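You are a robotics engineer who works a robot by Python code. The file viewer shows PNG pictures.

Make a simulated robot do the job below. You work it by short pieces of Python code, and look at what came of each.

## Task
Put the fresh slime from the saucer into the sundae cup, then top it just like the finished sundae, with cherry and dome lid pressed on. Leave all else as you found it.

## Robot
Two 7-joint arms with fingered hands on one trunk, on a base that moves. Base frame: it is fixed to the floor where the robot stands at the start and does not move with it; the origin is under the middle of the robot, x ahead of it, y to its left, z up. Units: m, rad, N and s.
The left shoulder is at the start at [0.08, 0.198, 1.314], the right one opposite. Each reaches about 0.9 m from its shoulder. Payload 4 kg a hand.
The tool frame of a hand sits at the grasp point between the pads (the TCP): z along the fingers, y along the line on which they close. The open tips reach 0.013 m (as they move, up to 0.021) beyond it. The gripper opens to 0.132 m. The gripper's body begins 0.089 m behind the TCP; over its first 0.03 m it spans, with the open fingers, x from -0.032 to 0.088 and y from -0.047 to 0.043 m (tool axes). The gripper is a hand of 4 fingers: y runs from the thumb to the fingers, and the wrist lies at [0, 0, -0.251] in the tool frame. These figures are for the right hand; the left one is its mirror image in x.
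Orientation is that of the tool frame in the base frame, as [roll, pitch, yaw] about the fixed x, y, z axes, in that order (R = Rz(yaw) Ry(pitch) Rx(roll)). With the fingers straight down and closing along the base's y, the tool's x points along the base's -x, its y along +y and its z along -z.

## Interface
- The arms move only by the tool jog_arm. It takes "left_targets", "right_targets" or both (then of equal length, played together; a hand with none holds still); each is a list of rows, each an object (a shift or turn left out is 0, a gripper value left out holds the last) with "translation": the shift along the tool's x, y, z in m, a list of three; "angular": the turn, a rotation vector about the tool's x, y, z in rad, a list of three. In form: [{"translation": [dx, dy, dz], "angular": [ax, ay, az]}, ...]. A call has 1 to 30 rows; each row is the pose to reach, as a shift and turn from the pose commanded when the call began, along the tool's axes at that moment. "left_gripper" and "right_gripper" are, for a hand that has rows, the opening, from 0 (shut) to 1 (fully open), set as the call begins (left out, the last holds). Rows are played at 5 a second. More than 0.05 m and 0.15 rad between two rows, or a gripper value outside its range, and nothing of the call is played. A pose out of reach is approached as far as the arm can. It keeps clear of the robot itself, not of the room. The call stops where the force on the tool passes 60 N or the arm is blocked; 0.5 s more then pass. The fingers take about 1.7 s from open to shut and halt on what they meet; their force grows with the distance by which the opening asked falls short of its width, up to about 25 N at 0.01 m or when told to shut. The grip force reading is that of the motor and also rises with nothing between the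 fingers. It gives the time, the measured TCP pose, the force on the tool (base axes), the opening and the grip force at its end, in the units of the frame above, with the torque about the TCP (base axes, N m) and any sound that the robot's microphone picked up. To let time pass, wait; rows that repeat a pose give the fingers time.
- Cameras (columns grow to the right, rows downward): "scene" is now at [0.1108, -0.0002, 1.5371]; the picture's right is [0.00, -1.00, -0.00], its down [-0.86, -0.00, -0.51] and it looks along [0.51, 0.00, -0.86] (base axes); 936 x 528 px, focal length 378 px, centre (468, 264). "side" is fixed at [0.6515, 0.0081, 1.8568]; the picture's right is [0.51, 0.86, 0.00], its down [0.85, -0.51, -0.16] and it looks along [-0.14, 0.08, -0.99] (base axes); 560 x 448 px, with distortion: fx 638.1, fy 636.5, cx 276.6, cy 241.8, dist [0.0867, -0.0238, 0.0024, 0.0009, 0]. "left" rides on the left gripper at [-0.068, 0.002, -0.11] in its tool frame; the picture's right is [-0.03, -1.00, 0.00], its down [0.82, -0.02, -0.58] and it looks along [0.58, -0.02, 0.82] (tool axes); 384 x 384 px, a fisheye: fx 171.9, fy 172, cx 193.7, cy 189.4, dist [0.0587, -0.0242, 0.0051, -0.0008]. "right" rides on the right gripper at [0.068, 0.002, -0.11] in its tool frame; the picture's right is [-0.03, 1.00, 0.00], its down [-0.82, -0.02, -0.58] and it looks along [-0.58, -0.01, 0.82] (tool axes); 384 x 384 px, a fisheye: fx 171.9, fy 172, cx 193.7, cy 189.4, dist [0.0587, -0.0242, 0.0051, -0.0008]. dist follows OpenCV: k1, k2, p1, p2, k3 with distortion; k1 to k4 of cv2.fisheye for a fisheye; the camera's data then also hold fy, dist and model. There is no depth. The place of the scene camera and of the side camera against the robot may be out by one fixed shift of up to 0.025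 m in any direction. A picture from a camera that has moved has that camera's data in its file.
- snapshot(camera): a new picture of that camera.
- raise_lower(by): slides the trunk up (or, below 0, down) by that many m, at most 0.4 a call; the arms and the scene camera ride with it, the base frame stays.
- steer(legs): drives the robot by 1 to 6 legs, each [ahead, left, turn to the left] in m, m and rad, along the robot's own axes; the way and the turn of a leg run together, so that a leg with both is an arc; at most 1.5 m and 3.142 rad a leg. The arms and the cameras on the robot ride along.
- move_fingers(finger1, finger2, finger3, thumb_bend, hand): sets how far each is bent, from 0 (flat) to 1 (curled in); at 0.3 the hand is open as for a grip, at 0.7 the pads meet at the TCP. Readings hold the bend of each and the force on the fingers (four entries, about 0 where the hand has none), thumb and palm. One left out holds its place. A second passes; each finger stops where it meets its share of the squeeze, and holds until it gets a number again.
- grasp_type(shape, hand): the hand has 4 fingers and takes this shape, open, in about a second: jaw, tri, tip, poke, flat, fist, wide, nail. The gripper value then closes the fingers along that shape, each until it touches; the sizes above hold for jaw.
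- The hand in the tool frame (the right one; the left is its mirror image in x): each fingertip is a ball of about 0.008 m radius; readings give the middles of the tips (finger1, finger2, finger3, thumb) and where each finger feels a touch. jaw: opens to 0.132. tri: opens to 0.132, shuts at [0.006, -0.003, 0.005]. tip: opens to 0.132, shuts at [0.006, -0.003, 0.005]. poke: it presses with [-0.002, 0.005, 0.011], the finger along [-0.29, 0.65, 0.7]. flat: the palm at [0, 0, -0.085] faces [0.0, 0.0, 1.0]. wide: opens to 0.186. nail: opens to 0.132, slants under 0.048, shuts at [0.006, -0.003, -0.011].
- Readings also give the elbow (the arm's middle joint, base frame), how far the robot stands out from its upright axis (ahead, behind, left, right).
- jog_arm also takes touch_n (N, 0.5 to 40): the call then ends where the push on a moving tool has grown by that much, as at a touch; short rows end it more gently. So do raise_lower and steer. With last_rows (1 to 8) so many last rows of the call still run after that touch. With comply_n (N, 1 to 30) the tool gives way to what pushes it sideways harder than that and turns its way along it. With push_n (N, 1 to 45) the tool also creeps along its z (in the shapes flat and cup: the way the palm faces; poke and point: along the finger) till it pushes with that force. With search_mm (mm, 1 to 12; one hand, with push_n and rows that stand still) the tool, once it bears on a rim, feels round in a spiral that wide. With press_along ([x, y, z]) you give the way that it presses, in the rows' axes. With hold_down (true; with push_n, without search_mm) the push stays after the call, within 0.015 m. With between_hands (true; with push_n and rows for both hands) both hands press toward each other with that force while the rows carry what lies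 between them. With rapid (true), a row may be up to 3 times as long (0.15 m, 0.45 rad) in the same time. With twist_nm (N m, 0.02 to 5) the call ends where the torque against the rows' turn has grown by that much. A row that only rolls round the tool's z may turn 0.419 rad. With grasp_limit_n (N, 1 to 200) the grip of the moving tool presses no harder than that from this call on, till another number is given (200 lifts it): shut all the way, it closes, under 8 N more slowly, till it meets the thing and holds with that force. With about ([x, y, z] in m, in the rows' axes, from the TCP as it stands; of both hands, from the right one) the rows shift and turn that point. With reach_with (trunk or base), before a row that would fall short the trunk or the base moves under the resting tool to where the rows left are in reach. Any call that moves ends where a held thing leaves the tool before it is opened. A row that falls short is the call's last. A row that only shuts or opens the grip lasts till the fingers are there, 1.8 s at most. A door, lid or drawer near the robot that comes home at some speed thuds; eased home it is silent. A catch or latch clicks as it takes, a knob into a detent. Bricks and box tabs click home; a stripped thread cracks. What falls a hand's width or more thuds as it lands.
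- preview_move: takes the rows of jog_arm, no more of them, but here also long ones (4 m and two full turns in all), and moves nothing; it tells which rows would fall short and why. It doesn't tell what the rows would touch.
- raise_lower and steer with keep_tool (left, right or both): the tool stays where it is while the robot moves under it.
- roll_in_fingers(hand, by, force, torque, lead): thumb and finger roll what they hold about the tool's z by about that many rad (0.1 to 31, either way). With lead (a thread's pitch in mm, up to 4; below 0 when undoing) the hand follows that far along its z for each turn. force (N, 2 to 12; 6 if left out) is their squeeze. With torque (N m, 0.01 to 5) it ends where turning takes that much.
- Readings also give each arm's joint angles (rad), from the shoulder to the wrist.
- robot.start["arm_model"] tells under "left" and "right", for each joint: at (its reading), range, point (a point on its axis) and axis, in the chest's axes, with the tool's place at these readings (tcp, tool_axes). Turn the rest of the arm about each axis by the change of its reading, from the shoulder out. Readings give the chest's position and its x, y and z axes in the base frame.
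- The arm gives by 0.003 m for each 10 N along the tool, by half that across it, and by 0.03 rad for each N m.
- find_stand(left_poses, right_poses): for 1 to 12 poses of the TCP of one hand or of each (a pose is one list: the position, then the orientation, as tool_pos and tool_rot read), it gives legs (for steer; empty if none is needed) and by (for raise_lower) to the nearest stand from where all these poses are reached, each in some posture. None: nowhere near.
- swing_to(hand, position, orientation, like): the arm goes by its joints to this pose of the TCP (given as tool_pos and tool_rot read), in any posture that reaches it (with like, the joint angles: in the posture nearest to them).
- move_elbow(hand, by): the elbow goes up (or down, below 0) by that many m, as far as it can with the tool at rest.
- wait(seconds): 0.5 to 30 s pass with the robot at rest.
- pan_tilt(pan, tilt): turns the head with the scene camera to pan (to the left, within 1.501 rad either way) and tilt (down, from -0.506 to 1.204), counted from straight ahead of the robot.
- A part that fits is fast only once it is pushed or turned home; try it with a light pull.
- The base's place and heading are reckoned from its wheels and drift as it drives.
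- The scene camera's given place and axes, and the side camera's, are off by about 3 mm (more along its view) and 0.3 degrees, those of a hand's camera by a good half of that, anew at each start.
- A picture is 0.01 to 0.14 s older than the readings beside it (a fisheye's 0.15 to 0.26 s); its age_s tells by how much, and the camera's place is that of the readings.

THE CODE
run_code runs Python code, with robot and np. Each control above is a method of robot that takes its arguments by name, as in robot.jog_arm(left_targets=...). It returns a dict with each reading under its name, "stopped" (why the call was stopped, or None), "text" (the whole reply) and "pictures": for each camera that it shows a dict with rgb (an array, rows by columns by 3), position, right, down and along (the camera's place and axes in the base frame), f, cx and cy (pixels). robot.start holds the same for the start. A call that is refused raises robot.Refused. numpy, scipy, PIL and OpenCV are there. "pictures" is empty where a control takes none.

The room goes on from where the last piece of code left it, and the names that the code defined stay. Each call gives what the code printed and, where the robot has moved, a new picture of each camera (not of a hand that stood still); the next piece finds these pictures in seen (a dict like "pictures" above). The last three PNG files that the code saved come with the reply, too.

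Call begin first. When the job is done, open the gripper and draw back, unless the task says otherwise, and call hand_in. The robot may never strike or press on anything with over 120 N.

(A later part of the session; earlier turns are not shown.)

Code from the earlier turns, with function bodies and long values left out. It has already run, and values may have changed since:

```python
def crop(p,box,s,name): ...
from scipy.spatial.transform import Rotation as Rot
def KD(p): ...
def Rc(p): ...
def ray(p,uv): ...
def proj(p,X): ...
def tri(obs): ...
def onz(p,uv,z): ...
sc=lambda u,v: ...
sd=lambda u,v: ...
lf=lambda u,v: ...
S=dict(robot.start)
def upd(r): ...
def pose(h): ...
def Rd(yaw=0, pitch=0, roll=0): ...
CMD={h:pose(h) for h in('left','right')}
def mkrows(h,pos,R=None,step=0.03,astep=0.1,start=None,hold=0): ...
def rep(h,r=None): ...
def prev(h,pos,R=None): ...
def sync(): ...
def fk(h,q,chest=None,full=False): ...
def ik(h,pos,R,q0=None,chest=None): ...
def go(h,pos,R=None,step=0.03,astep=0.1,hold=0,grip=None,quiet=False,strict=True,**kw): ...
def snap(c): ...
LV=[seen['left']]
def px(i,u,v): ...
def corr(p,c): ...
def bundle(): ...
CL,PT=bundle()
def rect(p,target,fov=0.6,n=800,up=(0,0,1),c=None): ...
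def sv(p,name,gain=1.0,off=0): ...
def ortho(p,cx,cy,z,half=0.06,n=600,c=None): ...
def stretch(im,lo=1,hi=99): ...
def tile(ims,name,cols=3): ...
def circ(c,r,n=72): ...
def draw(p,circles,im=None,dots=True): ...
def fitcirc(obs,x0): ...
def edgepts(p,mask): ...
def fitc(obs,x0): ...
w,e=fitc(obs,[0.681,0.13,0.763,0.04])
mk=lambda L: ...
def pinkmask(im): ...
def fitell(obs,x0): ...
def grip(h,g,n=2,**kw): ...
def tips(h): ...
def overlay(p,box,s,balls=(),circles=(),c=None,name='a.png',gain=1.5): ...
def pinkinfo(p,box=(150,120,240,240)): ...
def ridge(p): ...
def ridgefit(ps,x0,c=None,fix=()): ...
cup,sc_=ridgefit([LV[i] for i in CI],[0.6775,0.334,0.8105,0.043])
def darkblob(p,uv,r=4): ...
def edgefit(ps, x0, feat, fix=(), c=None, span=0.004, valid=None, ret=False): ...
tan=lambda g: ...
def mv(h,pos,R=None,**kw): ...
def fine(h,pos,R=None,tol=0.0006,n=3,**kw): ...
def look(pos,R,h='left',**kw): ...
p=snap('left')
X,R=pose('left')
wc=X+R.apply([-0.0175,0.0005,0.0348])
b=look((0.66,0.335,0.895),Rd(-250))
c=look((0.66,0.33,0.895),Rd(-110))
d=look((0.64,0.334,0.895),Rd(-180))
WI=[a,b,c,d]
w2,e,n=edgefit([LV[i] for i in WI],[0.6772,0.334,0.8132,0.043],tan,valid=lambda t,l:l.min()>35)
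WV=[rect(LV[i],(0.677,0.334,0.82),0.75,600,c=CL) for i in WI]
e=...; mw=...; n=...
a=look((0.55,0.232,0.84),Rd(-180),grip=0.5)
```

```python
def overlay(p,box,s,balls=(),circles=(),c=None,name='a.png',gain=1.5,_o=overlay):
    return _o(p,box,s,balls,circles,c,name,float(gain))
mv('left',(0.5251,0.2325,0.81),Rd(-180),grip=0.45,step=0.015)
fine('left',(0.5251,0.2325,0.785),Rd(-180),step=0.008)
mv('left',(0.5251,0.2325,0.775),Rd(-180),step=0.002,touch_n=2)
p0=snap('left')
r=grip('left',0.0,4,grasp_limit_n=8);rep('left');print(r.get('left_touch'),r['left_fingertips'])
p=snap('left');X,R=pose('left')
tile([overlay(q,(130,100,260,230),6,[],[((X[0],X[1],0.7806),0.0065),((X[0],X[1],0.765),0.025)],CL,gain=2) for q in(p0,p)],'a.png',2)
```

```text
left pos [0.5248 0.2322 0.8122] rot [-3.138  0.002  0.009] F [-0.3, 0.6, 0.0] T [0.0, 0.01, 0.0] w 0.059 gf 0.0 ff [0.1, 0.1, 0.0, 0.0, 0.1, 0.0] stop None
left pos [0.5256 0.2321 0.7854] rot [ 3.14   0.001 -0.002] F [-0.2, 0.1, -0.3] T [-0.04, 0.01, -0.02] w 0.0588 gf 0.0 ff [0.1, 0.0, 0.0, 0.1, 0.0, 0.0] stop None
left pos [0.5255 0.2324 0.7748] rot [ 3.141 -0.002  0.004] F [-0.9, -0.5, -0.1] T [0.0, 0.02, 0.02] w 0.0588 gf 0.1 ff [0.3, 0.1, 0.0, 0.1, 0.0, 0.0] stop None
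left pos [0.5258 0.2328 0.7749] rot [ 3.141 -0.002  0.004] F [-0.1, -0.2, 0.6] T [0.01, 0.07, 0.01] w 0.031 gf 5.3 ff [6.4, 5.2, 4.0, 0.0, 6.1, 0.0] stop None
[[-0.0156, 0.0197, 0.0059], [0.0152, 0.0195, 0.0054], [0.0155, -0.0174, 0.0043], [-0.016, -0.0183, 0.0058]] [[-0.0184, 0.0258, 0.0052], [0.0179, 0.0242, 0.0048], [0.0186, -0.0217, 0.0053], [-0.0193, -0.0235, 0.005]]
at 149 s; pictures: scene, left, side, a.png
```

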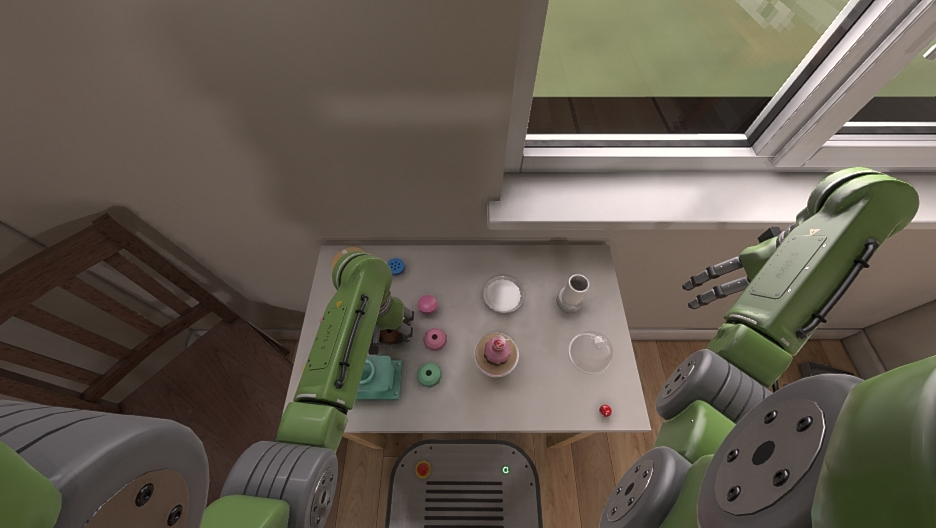

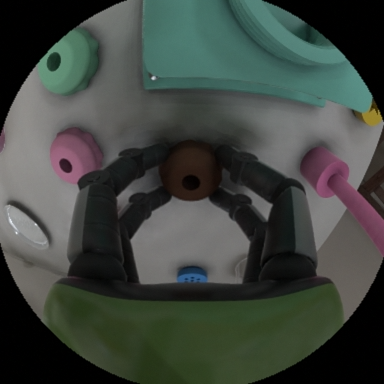

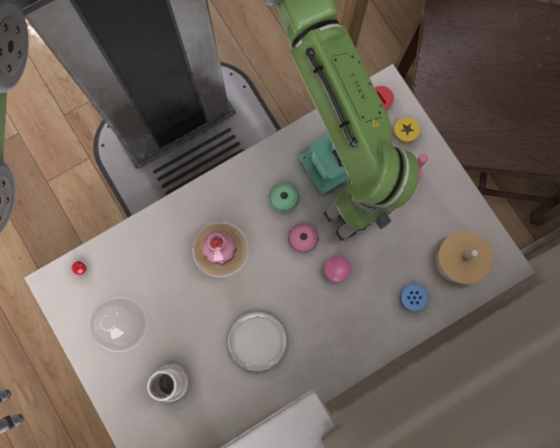

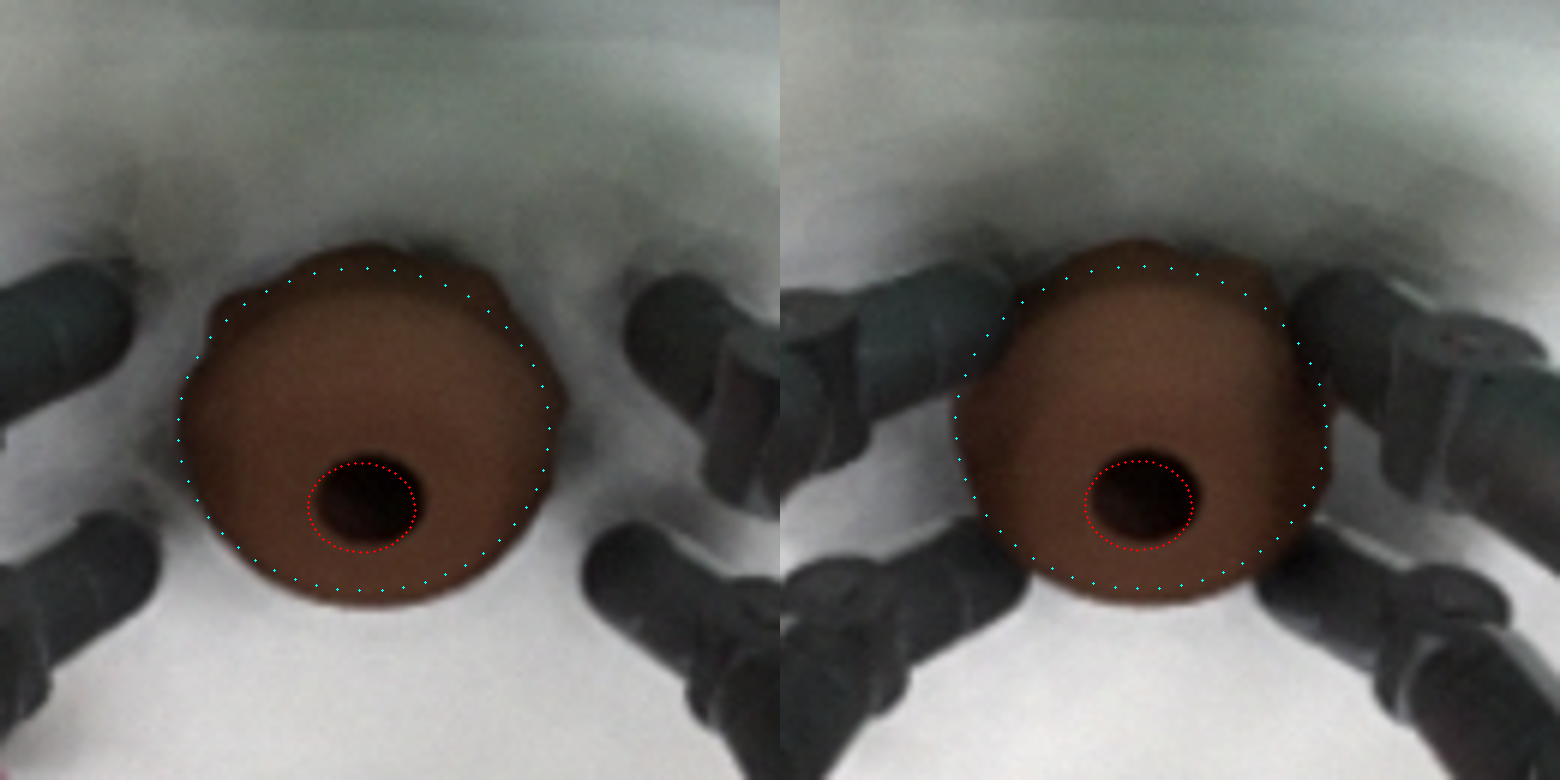

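```python
def st(h='left'):
    upd(robot.wait(seconds=0.5));r=robot.snapshot(camera=h);upd(r);return r['pictures'][h]
def tool_of(p,h='left'):
    # tool pose implied by the picture's own camera data
    M=Rc(p)@CT['R'].T;return np.array(p['position'])-M@CT['p'],Rot.from_matrix(M)
X,R=pose('left');CT=dict(R=R.as_matrix().T@Rc(p),p=R.inv().apply(p['position']-X));print(CT)
mv('left',(0.5255,0.2328,0.80),Rd(-180),step=0.008)
mv('left',(0.54,0.2328,0.905),step=0.025)
p=st();X,R=pose('left');print(R.as_matrix().T@Rc(p),R.inv().apply(p['position']-X))
mv('left',(0.6765,0.3340,0.905),step=0.025)
fine('left',(0.6767,0.3342,0.888),step=0.006)
p=st();X,R=pose('left');print(R.as_matrix().T@Rc(p),R.inv().apply(p['position']-X))
e=edgefit([p],[0.6765,0.3335,0.815,0.0425],tan,fix=(2,3),valid=lambda t,l:l.min()>40);print(e,X,tool_of(p)[0])
overlay(p,(130,100,260,230),7,[],[(X+R.apply([0,0,-0.004]),0.0065),(e[0][:3],0.0425),(e[0][:3]+[0,0,0.048],0.0055)],CL,gain=2);
```

```text
{'R': array([[-0.0252,  0.8139,  0.5805],
       [-0.9997, -0.0208, -0.0143],
       [ 0.0004, -0.5806,  0.8142]]), 'p': array([-0.071 ,  0.0005, -0.11  ])}
left pos [0.5247 0.2329 0.8007] rot [ 3.141 -0.004  0.004] F [-0.3, 0.5, -0.2] T [0.0, 0.02, 0.01] w 0.0312 gf 5.9 ff [5.7, 5.2, 3.9, 0.0, 6.2, 0.0] stop None
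left pos [0.5398 0.2338 0.905 ] rot [ 3.14   0.002 -0.004] F [-0.5, -0.4, -0.8] T [0.02, -0.01, 0.01] w 0.0307 gf 5.4 ff [5.9, 5.6, 4.2, 0.0, 6.6, 0.0] stop None
[[-0.0265  0.8174  0.5755]
 [-0.9996 -0.0209 -0.0164]
 [-0.0014 -0.5757  0.8176]] [-0.0696  0.0023 -0.109 ]
left pos [0.6774 0.3315 0.9033] rot [-3.136  0.001  0.005] F [-0.3, 0.3, -0.2] T [0.01, 0.03, -0.04] w 0.0302 gf 5.8 ff [6.0, 5.8, 4.4, 0.1, 6.2, 0.0] stop None
left pos [0.6784 0.3332 0.8895] rot [-3.141 -0.002  0.004] F [0.4, 0.1, -0.7] T [-0.02, 0.0, -0.01] w 0.0301 gf 5.6 ff [6.4, 5.8, 4.5, 0.1, 6.5, 0.0] stop None
[[-0.0249  0.8168  0.5764]
 [-0.9997 -0.0203 -0.0144]
 [-0.0001 -0.5765  0.8171]] [-0.0692  0.0027 -0.1091]
(array([0.6778, 0.3327, 0.815 , 0.0425]), 0.08, 35) [0.6783 0.3332 0.8895] [0.6795 0.331  0.8882]
at 158 s; pictures: scene, left, side, a.png
```

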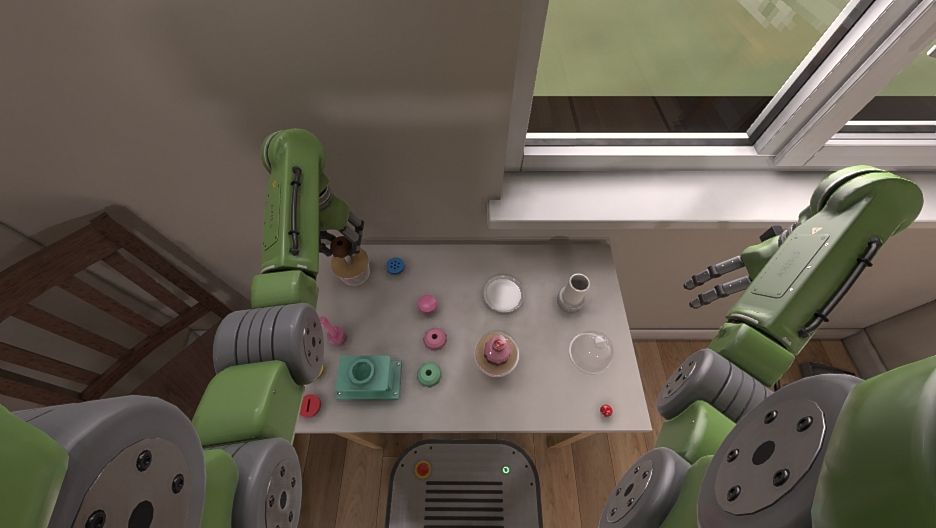

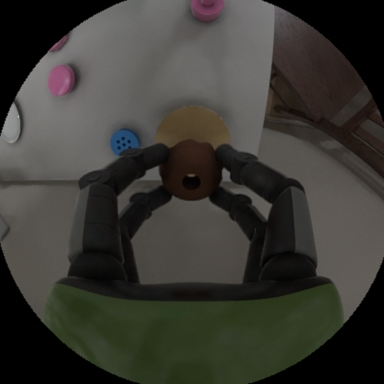

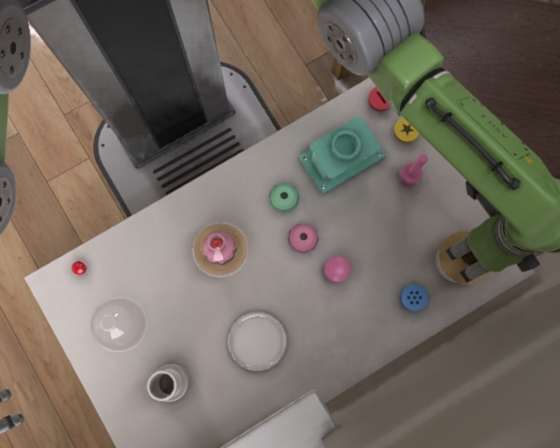

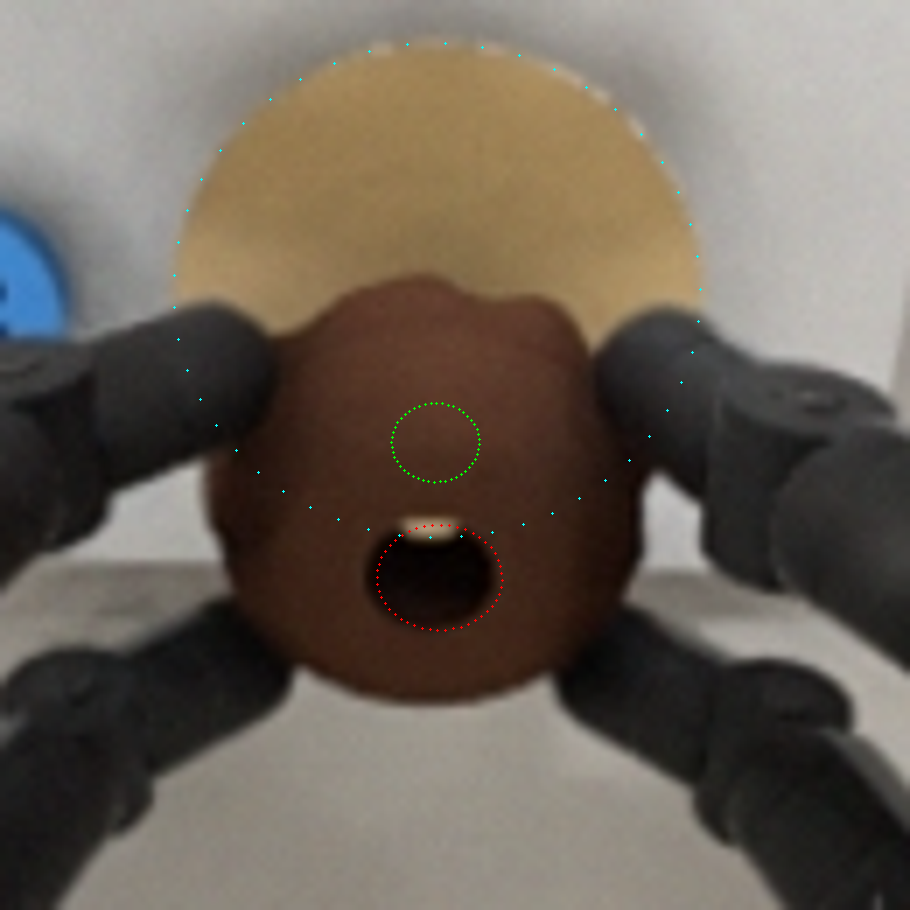

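```python
def rel(h,d,step=0.002,hold=0,**kw):
    p,R=pose(h);CMD[h]=(p,R);return go(h,p+np.array(d),R,step=step,hold=hold,**kw)
def holefit(p,zt=-0.004,r=0.0065):
    X,R=pose('left');c=X+R.apply([0,0,zt])
    return edgefit([p],np.r_[c,r],lambda g:-(g[...,0]-g[...,2])*2,fix=(2,),span=0.0035)
def align(p,zt=-0.004):
    hfit=holefit(p,zt);e=edgefit([p],[0.6770,0.3333,0.815,0.0425],tan2,fix=(2,3),valid=lambda t,l:l.min()>40)
    d=e[0][:2]-hfit[0][:2];print('hole',hfit,'disc',e,'delta mm',d*1000);return d,hfit[0],e[0]
tan2=lambda g:g[...,1]-g[...,2]
d,hh,ee=align(p)
rel('left',[d[0],d[1],-0.0075],touch_n=1.5)
p=st();d,hh,ee=align(p)
overlay(p,(130,100,260,230),7,[],[(hh[:3],hh[3]),(ee[:3],0.0425),(ee[:3]+[0,0,0.048],0.0055)],CL,gain=2);
```

```text
hole (array([0.6781, 0.3321, 0.8935, 0.0064]), 0.1, 72) disc (array([0.6778, 0.3326, 0.815 , 0.0425]), 0.1, 35) delta mm [-0.2198  0.4612]
left pos [0.677  0.3351 0.882 ] rot [-3.141 -0.002  0.004] F [0.2, 0.9, -0.2] T [0.03, 0.0, 0.01] w 0.0303 gf 6.0 ff [6.3, 5.9, 4.4, 0.0, 6.6, 0.0] stop None
hole (array([0.6774, 0.3345, 0.8861, 0.0064]), 0.09, 72) disc (array([0.6779, 0.3342, 0.815 , 0.0425]), 0.12, 33) delta mm [ 0.4969 -0.2502]
at 160 s; pictures: scene, left, side, a.png
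```

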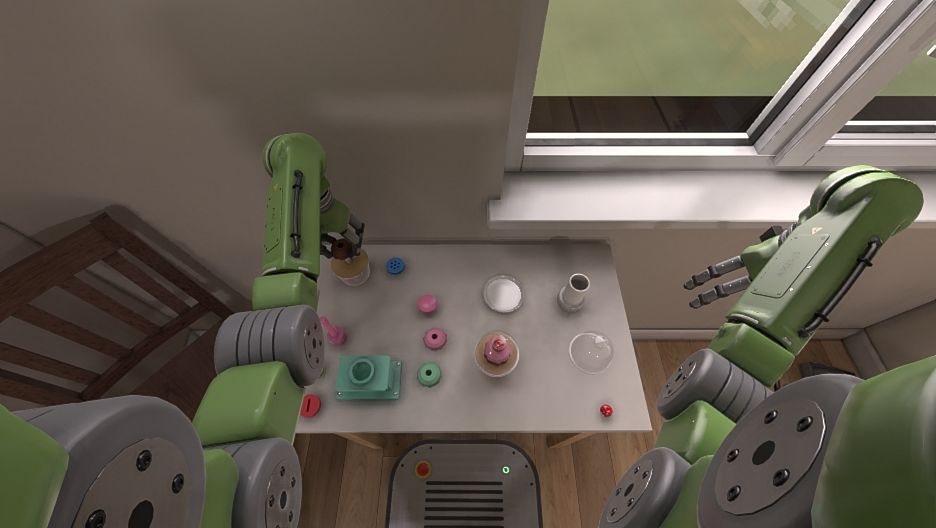

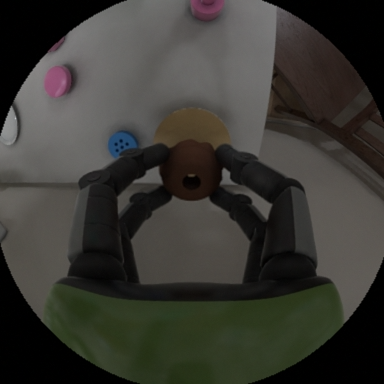

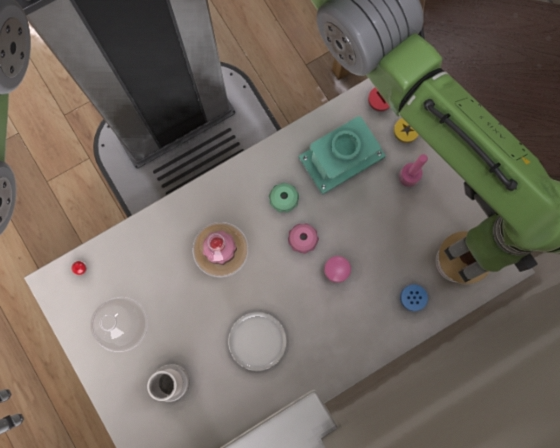

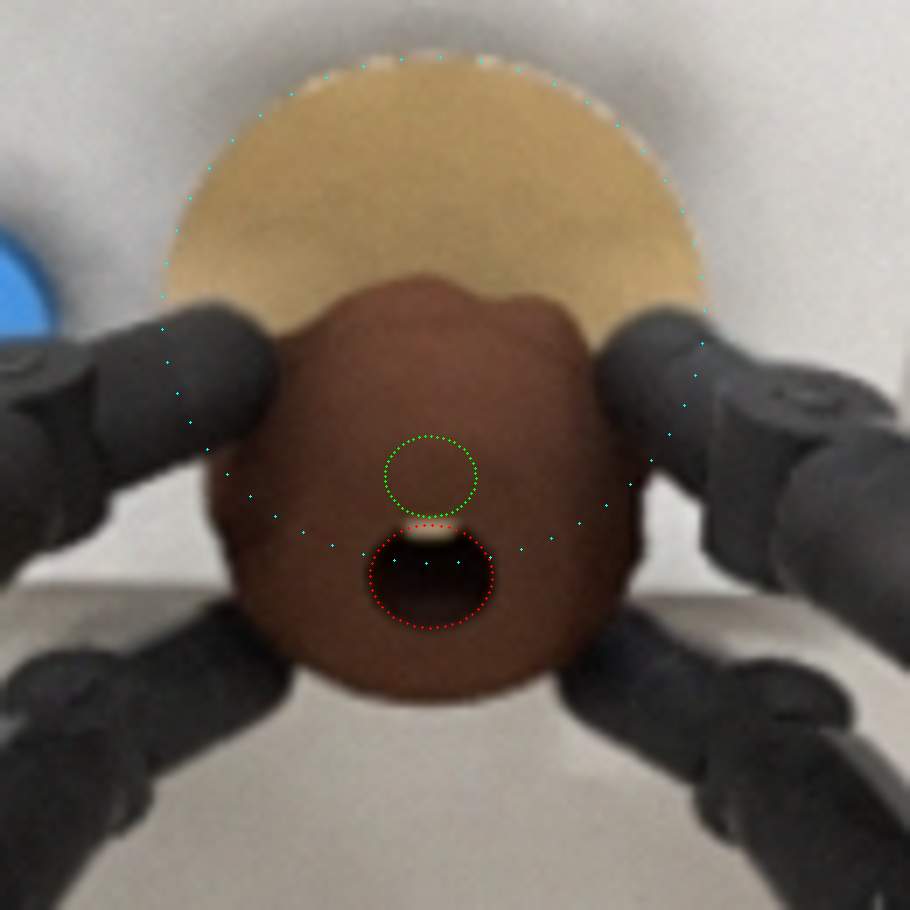

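```python
rel('left',[0.0003,-0.0001,-0.02],step=0.001,touch_n=2)
p=st();rep('left');d,hh,ee=align(p)
overlay(p,(130,100,260,230),7,[],[(hh[:3],hh[3]),(ee[:3],0.0425),(ee[:3]+[0,0,0.048],0.0055)],CL,gain=2);
```

```text
left pos [0.6781 0.3352 0.8613] rot [-3.141 -0.002  0.004] F [0.5, -0.6, -0.5] T [-0.02, -0.02, 0.01] w 0.0303 gf 5.7 ff [6.6, 6.0, 4.8, 0.0, 7.1, 0.0] stop None
left pos [0.6781 0.3352 0.8613] rot [-3.141 -0.002  0.004] F [-1.0, 0.3, -0.2] T [0.01, 0.02, -0.01] w 0.0303 gf 5.3 ff [6.5, 6.0, 4.9, 0.0, 7.0, 0.0] stop None
hole (array([0.6792, 0.3338, 0.8653, 0.0066]), 0.08, 72) disc (array([0.6764, 0.3331, 0.815 , 0.0425]), 0.09, 31) delta mm [-2.7534 -0.6987]
at 165 s; pictures: scene, left, side, a.png
```

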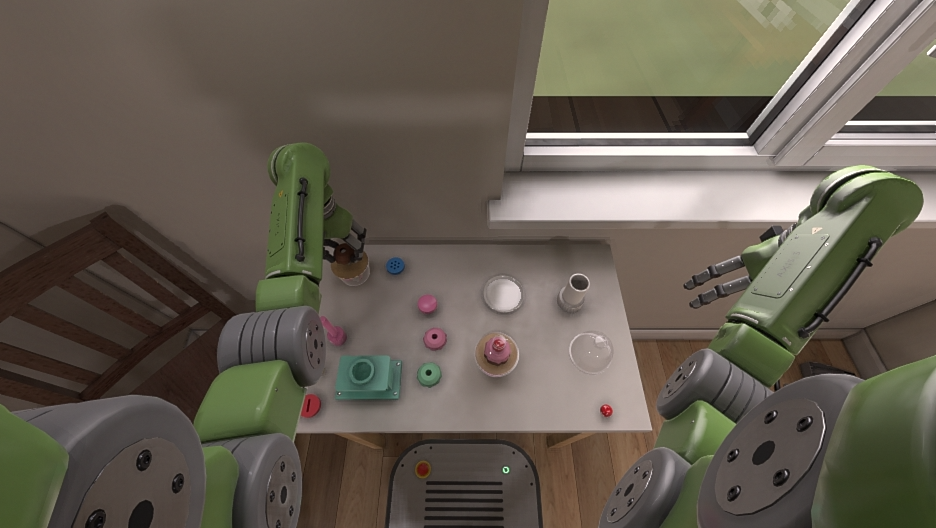

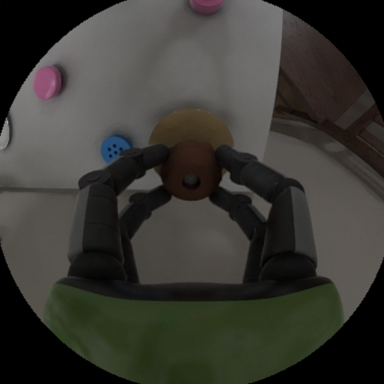

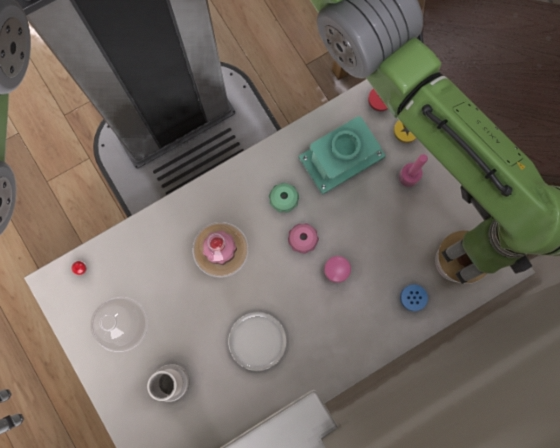

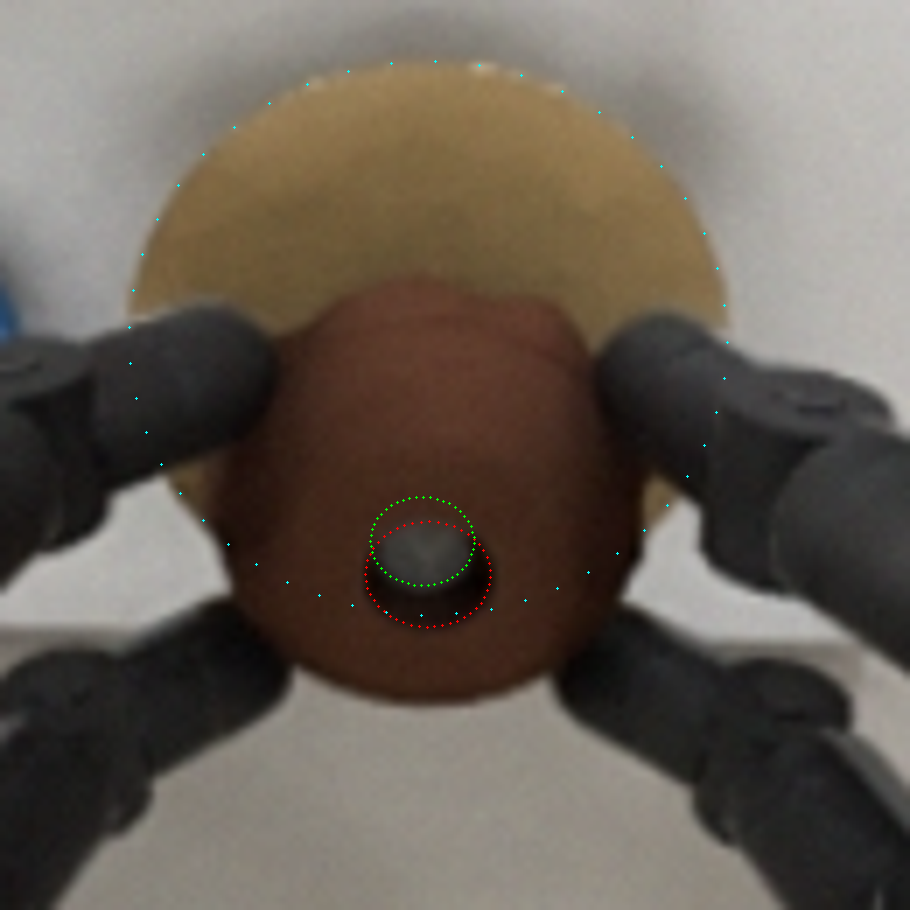

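```python
rel('left',[-0.0015,-0.0004,-0.012],step=0.0015,touch_n=2)
p=st();d,hh,ee=align(p)
if not S['stopped']:
    rel('left',[np.clip(d[0]*0.5,-0.001,0.001),np.clip(d[1]*0.5,-0.001,0.001),-0.023],step=0.0015,touch_n=2.5)
p=st();rep('left')
e=edgefit([p],[0.6770,0.3333,0.815,0.0425],tan2,fix=(2,3),valid=lambda t,l:l.min()>40);print(e)
overlay(p,(130,90,260,220),7,[],[(e[0][:3],0.0425),(e[0][:3]+[0,0,0.048],0.0055)],CL,gain=2);
```

```text
left pos [0.677  0.3333 0.8495] rot [-3.141 -0.002  0.004] F [-0.1, 0.3, -0.2] T [0.02, 0.0, 0.01] w 0.0303 gf 5.6 ff [6.4, 5.9, 4.9, 0.0, 7.0, 0.0] stop None
hole (array([0.6767, 0.3326, 0.8536, 0.0076]), 0.3, 72) disc (array([0.6745, 0.3328, 0.815 , 0.0425]), 0.15, 29) delta mm [-2.1456  0.2214]
left pos [0.6759 0.3339 0.8289] rot [-3.141 -0.002  0.004] F [-0.1, -0.1, -0.5] T [0.0, -0.02, -0.04] w 0.0311 gf 6.8 ff [7.8, 7.1, 5.3, 0.0, 8.0, 0.0] stop stopped in row 16 (left hand): the force on the tool changed by as much as was asked; the commanded pose now lies on the row's line, as far along as the tool got
left pos [0.6758 0.334  0.8291] rot [-3.141 -0.002  0.004] F [0.2, 1.4, -0.8] T [0.01, -0.02, -0.04] w 0.0309 gf 6.4 ff [7.8, 7.0, 5.2, 0.1, 7.9, 0.1] stop None
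(array([0.6756, 0.3335, 0.815 , 0.0425]), 0.19, 20)
at 172 s; pictures: scene, left, side, a.png
```

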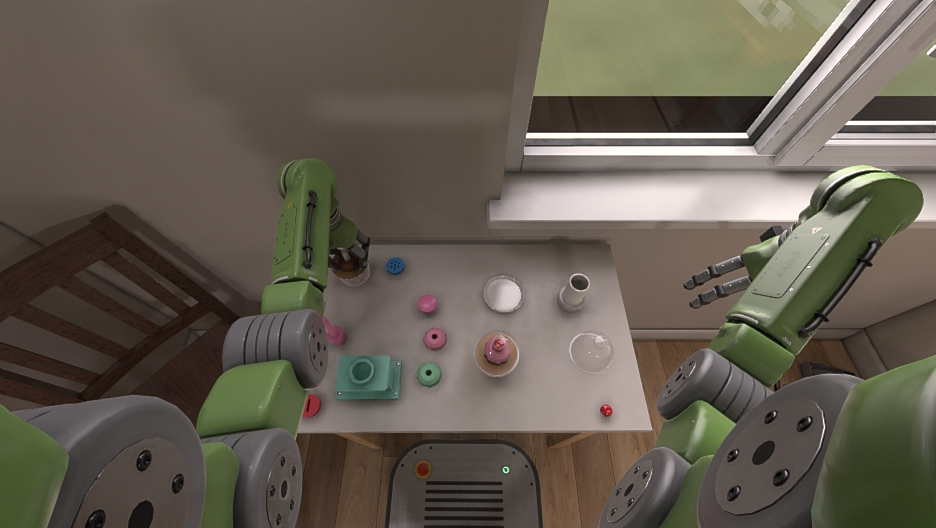

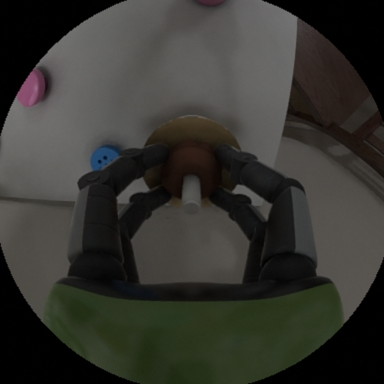

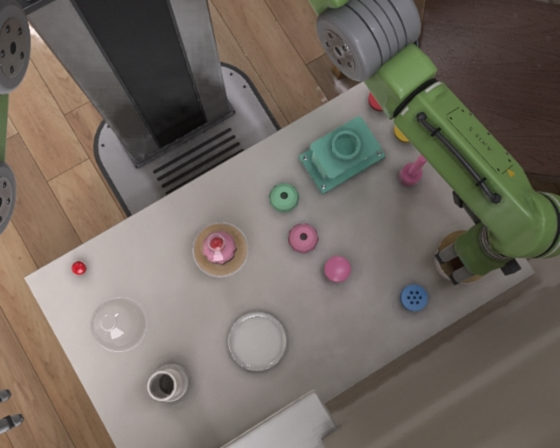

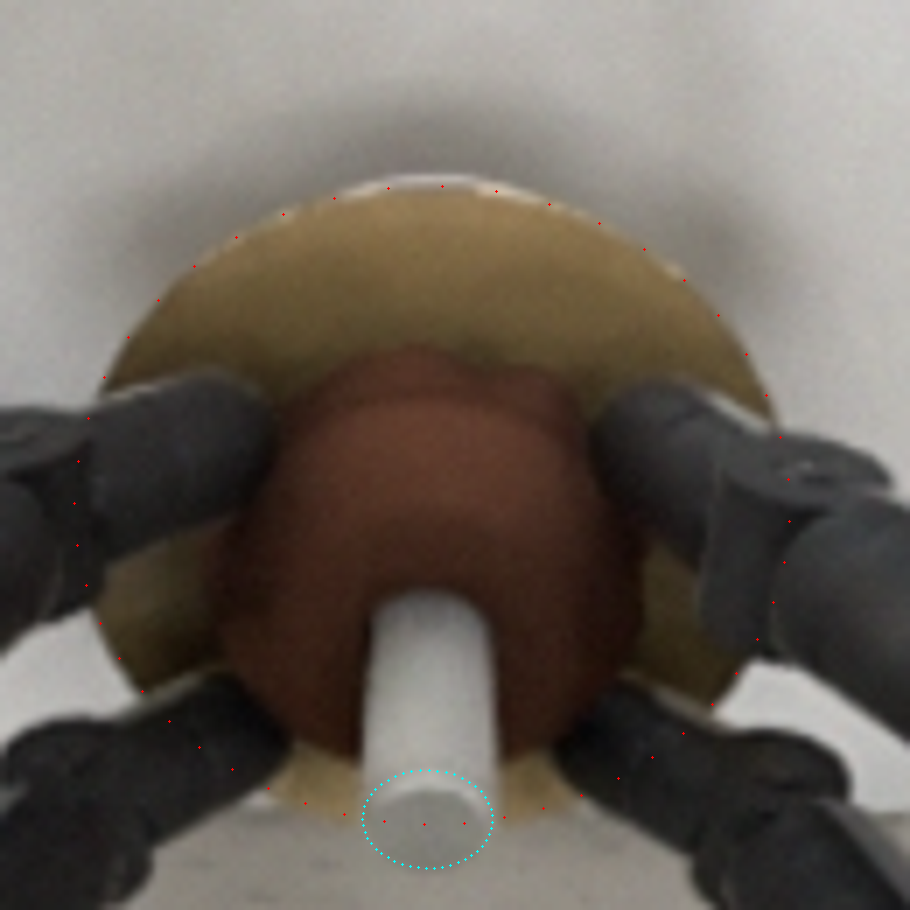

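```python
grip('left',0.42,2);rep('left')
mv('left',(0.676,0.334,0.90),Rd(-180),step=0.012)
p1=st();print(edgefit([p1],[0.6760,0.3333,0.8145,0.0425],tan2,fix=(2,3),valid=lambda t,l:l.min()>40))
mv('left',(0.54,0.15,0.90),Rd(-180))
mv('left',(0.525,0.133,0.84),Rd(-180),step=0.02)
p=st();LV.append(p)
tile([overlay(p1,(110,60,280,230),5,[],[],CL,gain=2),overlay(p,(110,50,280,220),5,[],[((*PT['pink'][:2],0.779),0.0065),((*PT['pink'][:2],0.765),0.025)],CL,gain=1.6)],'a.png',2)
```

```text
left pos [0.6758 0.3339 0.8292] rot [-3.141 -0.002  0.004] F [0.0, -0.2, -0.3] T [-0.01, 0.01, -0.03] w 0.0545 gf 0.1 ff [0.0, 0.0, 0.0, 0.1, 0.1, 0.1] stop None
left pos [0.6758 0.3355 0.9   ] rot [-3.141 -0.004  0.004] F [0.7, -0.2, -0.1] T [0.02, 0.0, -0.02] w 0.0543 gf 0.0 ff [0.1, 0.0, 0.0, 0.0, 0.1, 0.0] stop None
(array([0.6751, 0.334 , 0.8145, 0.0425]), 0.31, 71)
left pos [0.5395 0.1471 0.8999] rot [-3.134 -0.001 -0.004] F [0.8, 0.6, -0.5] T [-0.03, 0.02, 0.0] w 0.0543 gf 0.1 ff [0.0, 0.1, 0.0, 0.1, 0.0, 0.0] stop None
left pos [0.5247 0.1357 0.8418] rot [ 3.141  0.006 -0.003] F [0.3, -0.2, -0.2] T [0.01, -0.04, 0.01] w 0.0543 gf 0.0 ff [0.0, 0.1, 0.1, 0.1, 0.1, 0.0] stop None
at 180 s; pictures: scene, left, side, a.png
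```

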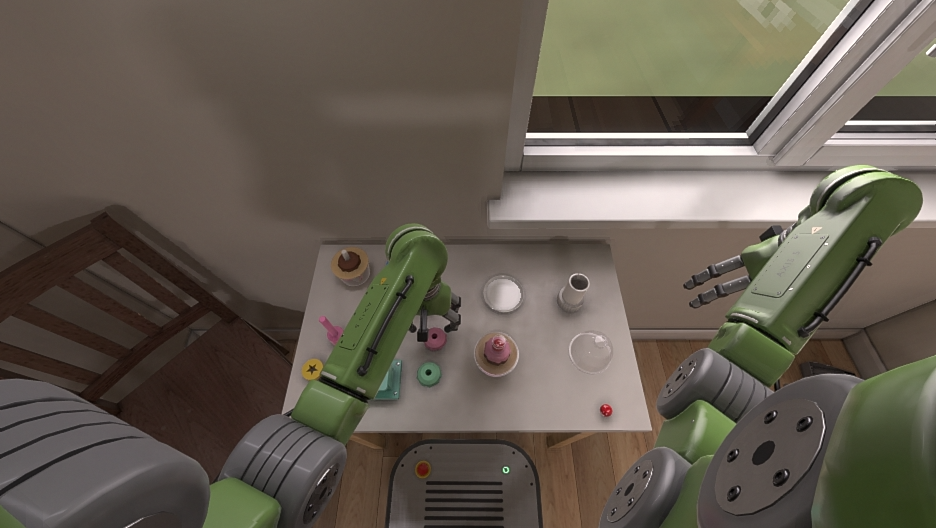

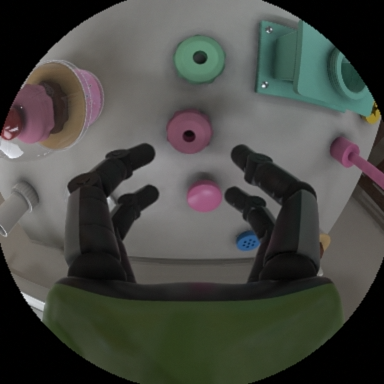

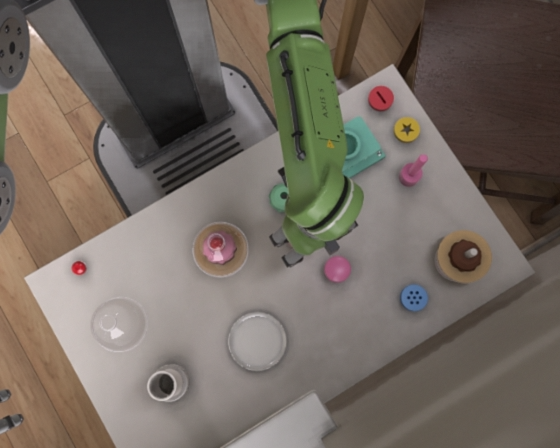

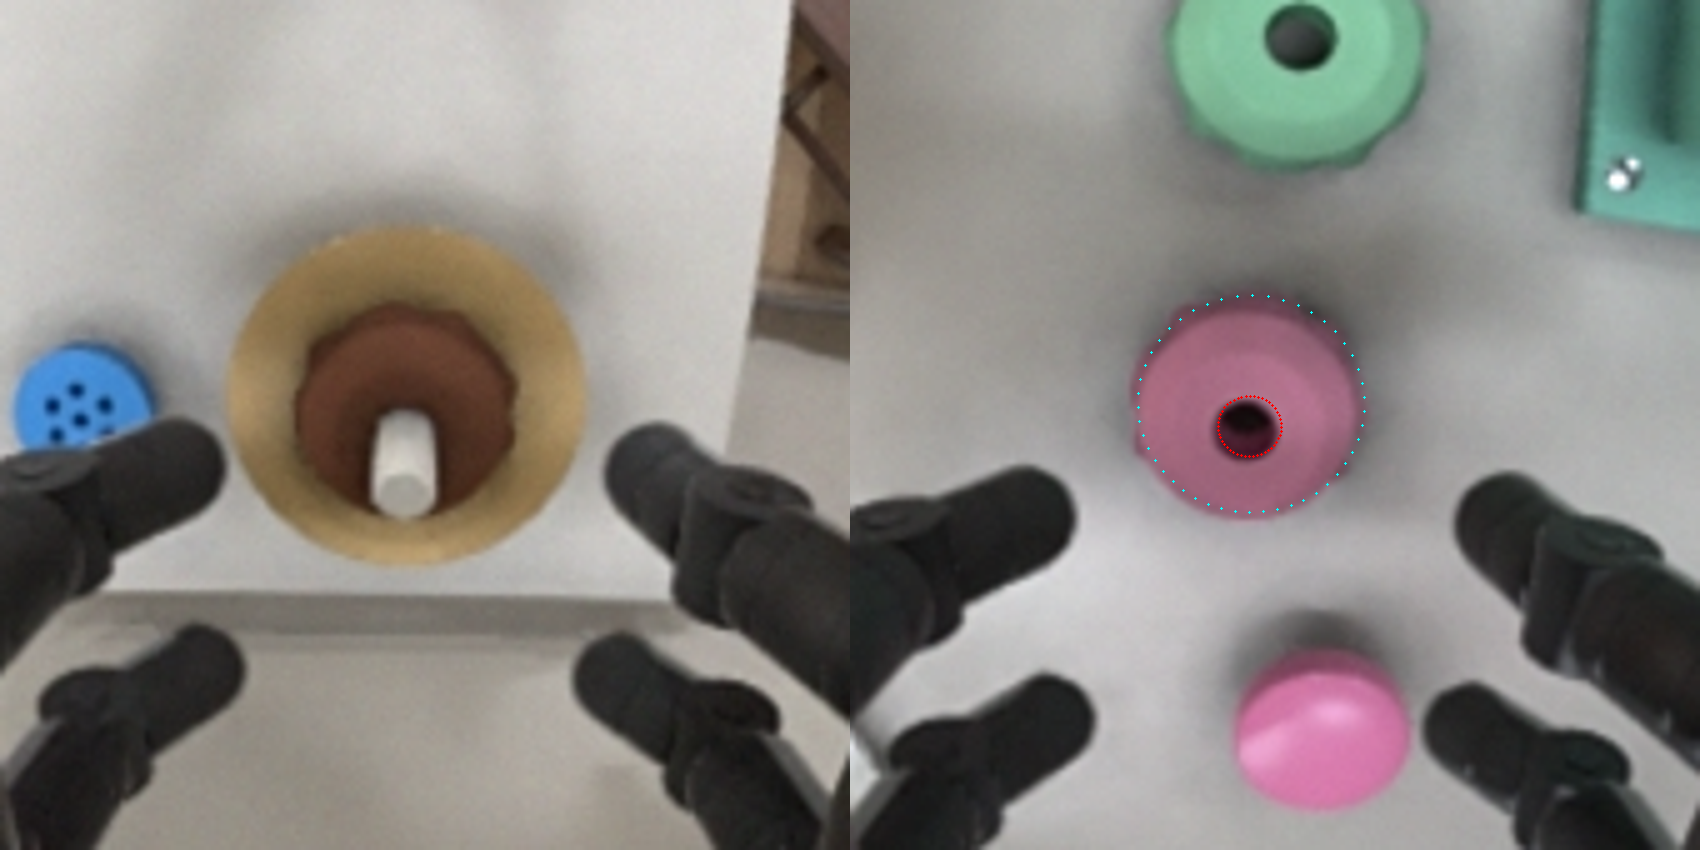

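```python
mv('left',(0.5108,0.1322,0.81),Rd(-180),step=0.012)
fine('left',(0.5108,0.1322,0.785),Rd(-180),step=0.008,tol=0.001,n=2)
mv('left',(0.5108,0.1322,0.775),Rd(-180),step=0.002,touch_n=2)
r=grip('left',0.0,4,grasp_limit_n=8);rep('left');print(r.get('left_touch'),r['left_fingertips'])
rel('left',[0,0,0.025],step=0.008)
p=st();X,R=pose('left')
overlay(p,(130,100,260,230),6,[],[(X+R.apply([0,0,-0.004]),0.0065)],CL,gain=1.6);
```

```text
left pos [0.5109 0.1327 0.8092] rot [-3.141 -0.002  0.004] F [0.1, 0.1, -0.1] T [-0.01, 0.0, 0.03] w 0.0543 gf 0.1 ff [0.1, 0.0, 0.0, 0.1, 0.1, 0.0] stop None
left pos [0.5093 0.1325 0.7827] rot [ 3.134 -0.002 -0.004] F [1.0, 0.7, -0.1] T [0.0, 0.0, 0.0] w 0.0543 gf 0.1 ff [0.0, 0.1, 0.0, 0.1, 0.0, 0.0] stop None
left pos [0.5105 0.1317 0.775 ] rot [-3.139 -0.002 -0.004] F [0.6, 0.2, 0.7] T [-0.01, 0.01, -0.03] w 0.0543 gf 0.2 ff [0.0, 0.0, 0.1, 0.0, 0.0, 0.0] stop None
left pos [0.5105 0.1317 0.7749] rot [-3.139 -0.002 -0.004] F [0.3, 0.9, -0.1] T [0.02, 0.02, 0.01] w 0.0308 gf 6.2 ff [4.8, 4.9, 4.5, 0.1, 4.9, 0.0] stop None
[[-0.0154, 0.0193, 0.0059], [0.0156, 0.0191, 0.0052], [0.0159, -0.019, 0.005], [-0.0148, -0.0172, 0.0058]] [[-0.0181, 0.0239, 0.005], [0.0179, 0.0238, 0.0051], [0.0185, -0.0239, 0.0049], [-0.0183, -0.0231, 0.005]]
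left pos [0.5113 0.1309 0.8007] rot [-3.139  0.006 -0.003] F [0.5, 0.2, 0.6] T [0.0, 0.03, -0.01] w 0.0306 gf 5.4 ff [4.6, 5.1, 4.4, 0.1, 4.9, 0.0] stop None
at 187 s; pictures: scene, left, side, a.png
```

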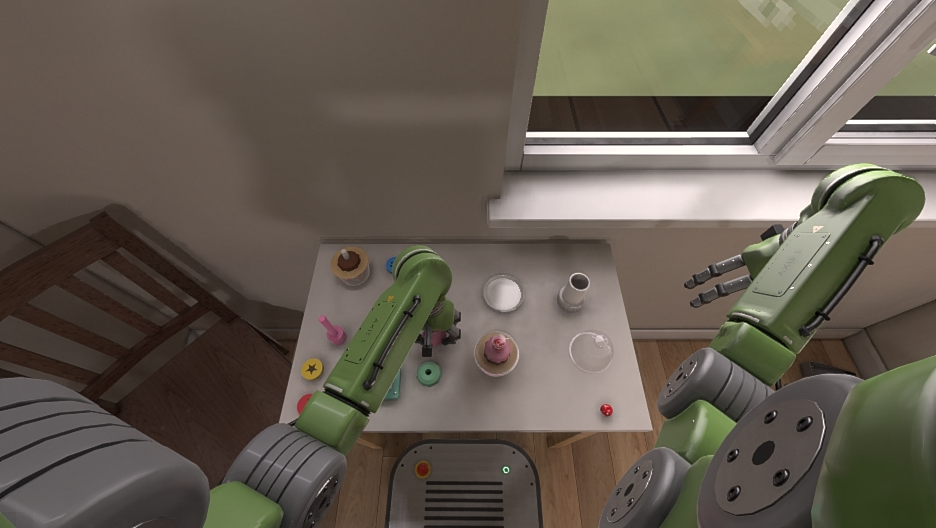

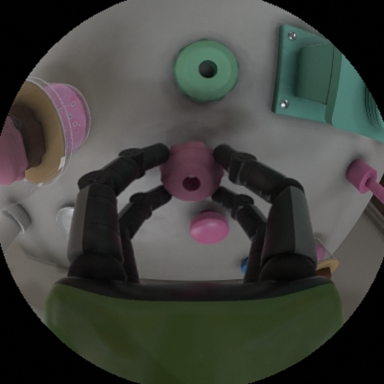

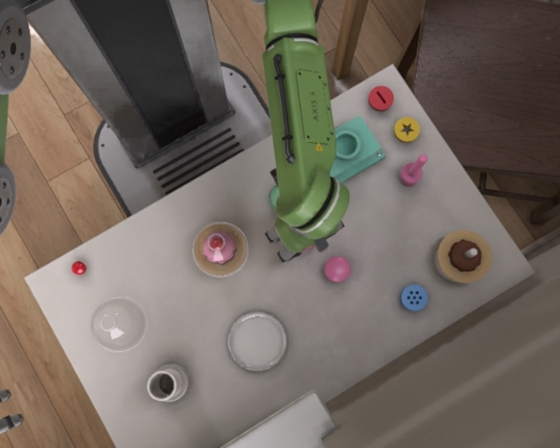

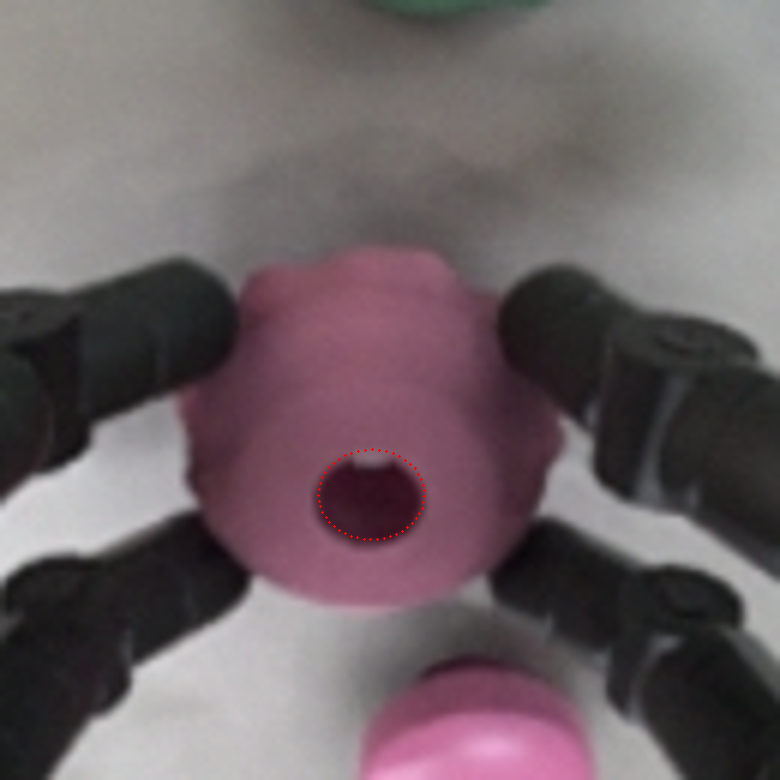

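```python
def holefit(p,zt=-0.004,r=0.0065):
    X,R=pose('left');c=X+R.apply([0,0,zt])
    return edgefit([p],np.r_[c,r],lambda g:-g[...,0],fix=(2,),span=0.0035)
def align(p,zt=-0.004):
    hfit=holefit(p,zt);e=edgefit([p],[0.6755,0.3335,0.8145,0.0425],tan2,fix=(2,3),valid=lambda t,l:l.min()>40)
    d=e[0][:2]-hfit[0][:2];print('hole',hfit,'disc',e,'delta mm',d*1000);return d,hfit[0],e[0]
mv('left',(0.54,0.15,0.905),Rd(-180),step=0.025)
mv('left',(0.6755,0.3340,0.905),step=0.025)
fine('left',(0.6753,0.3342,0.890),step=0.006,tol=0.001,n=2)
p=st();d,hh,ee=align(p)
rel('left',[d[0],d[1],0.8825-pose('left')[0][2]],touch_n=1.5)
p=st();d,hh,ee=align(p)
overlay(p,(130,100,260,230),7,[],[(hh[:3],hh[3]),(ee[:3],0.0425),(ee[:3]+[0,0,0.048],0.0055)],CL,gain=2);
```

```text
left pos [0.5374 0.1511 0.9041] rot [-3.139 -0.004  0.004] F [-0.6, 1.1, 0.1] T [0.0, -0.01, -0.02] w 0.0312 gf 5.4 ff [5.1, 5.2, 4.9, 0.0, 4.5, 0.0] stop None
left pos [0.6749 0.3296 0.9053] rot [3.14  0.001 0.004] F [0.4, -0.3, 0.2] T [0.01, 0.02, -0.02] w 0.0301 gf 5.8 ff [5.2, 5.7, 5.0, 0.0, 5.4, 0.0] stop None
left pos [0.6755 0.3355 0.8914] rot [ 3.139  0.001 -0.006] F [-0.4, -0.4, 0.5] T [0.01, 0.0, 0.01] w 0.03 gf 5.9 ff [5.4, 6.1, 5.4, 0.0, 5.4, 0.0] stop None
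hole (array([0.676 , 0.3358, 0.8953, 0.0065]), 0.05, 72) disc (array([0.6752, 0.3334, 0.8145, 0.0425]), 0.08, 35) delta mm [-0.7795 -2.3742]
left pos [0.6737 0.3341 0.8822] rot [ 3.139  0.001 -0.006] F [-0.1, 0.4, -0.8] T [0.01, 0.0, 0.01] w 0.03 gf 5.2 ff [5.4, 6.1, 5.4, 0.0, 5.5, 0.0] stop None
hole (array([0.6751, 0.3331, 0.8864, 0.0066]), 0.04, 72) disc (array([0.6753, 0.3331, 0.8145, 0.0425]), 0.15, 33) delta mm [0.183  0.0193]
at 196 s; pictures: scene, left, side, a.png
```

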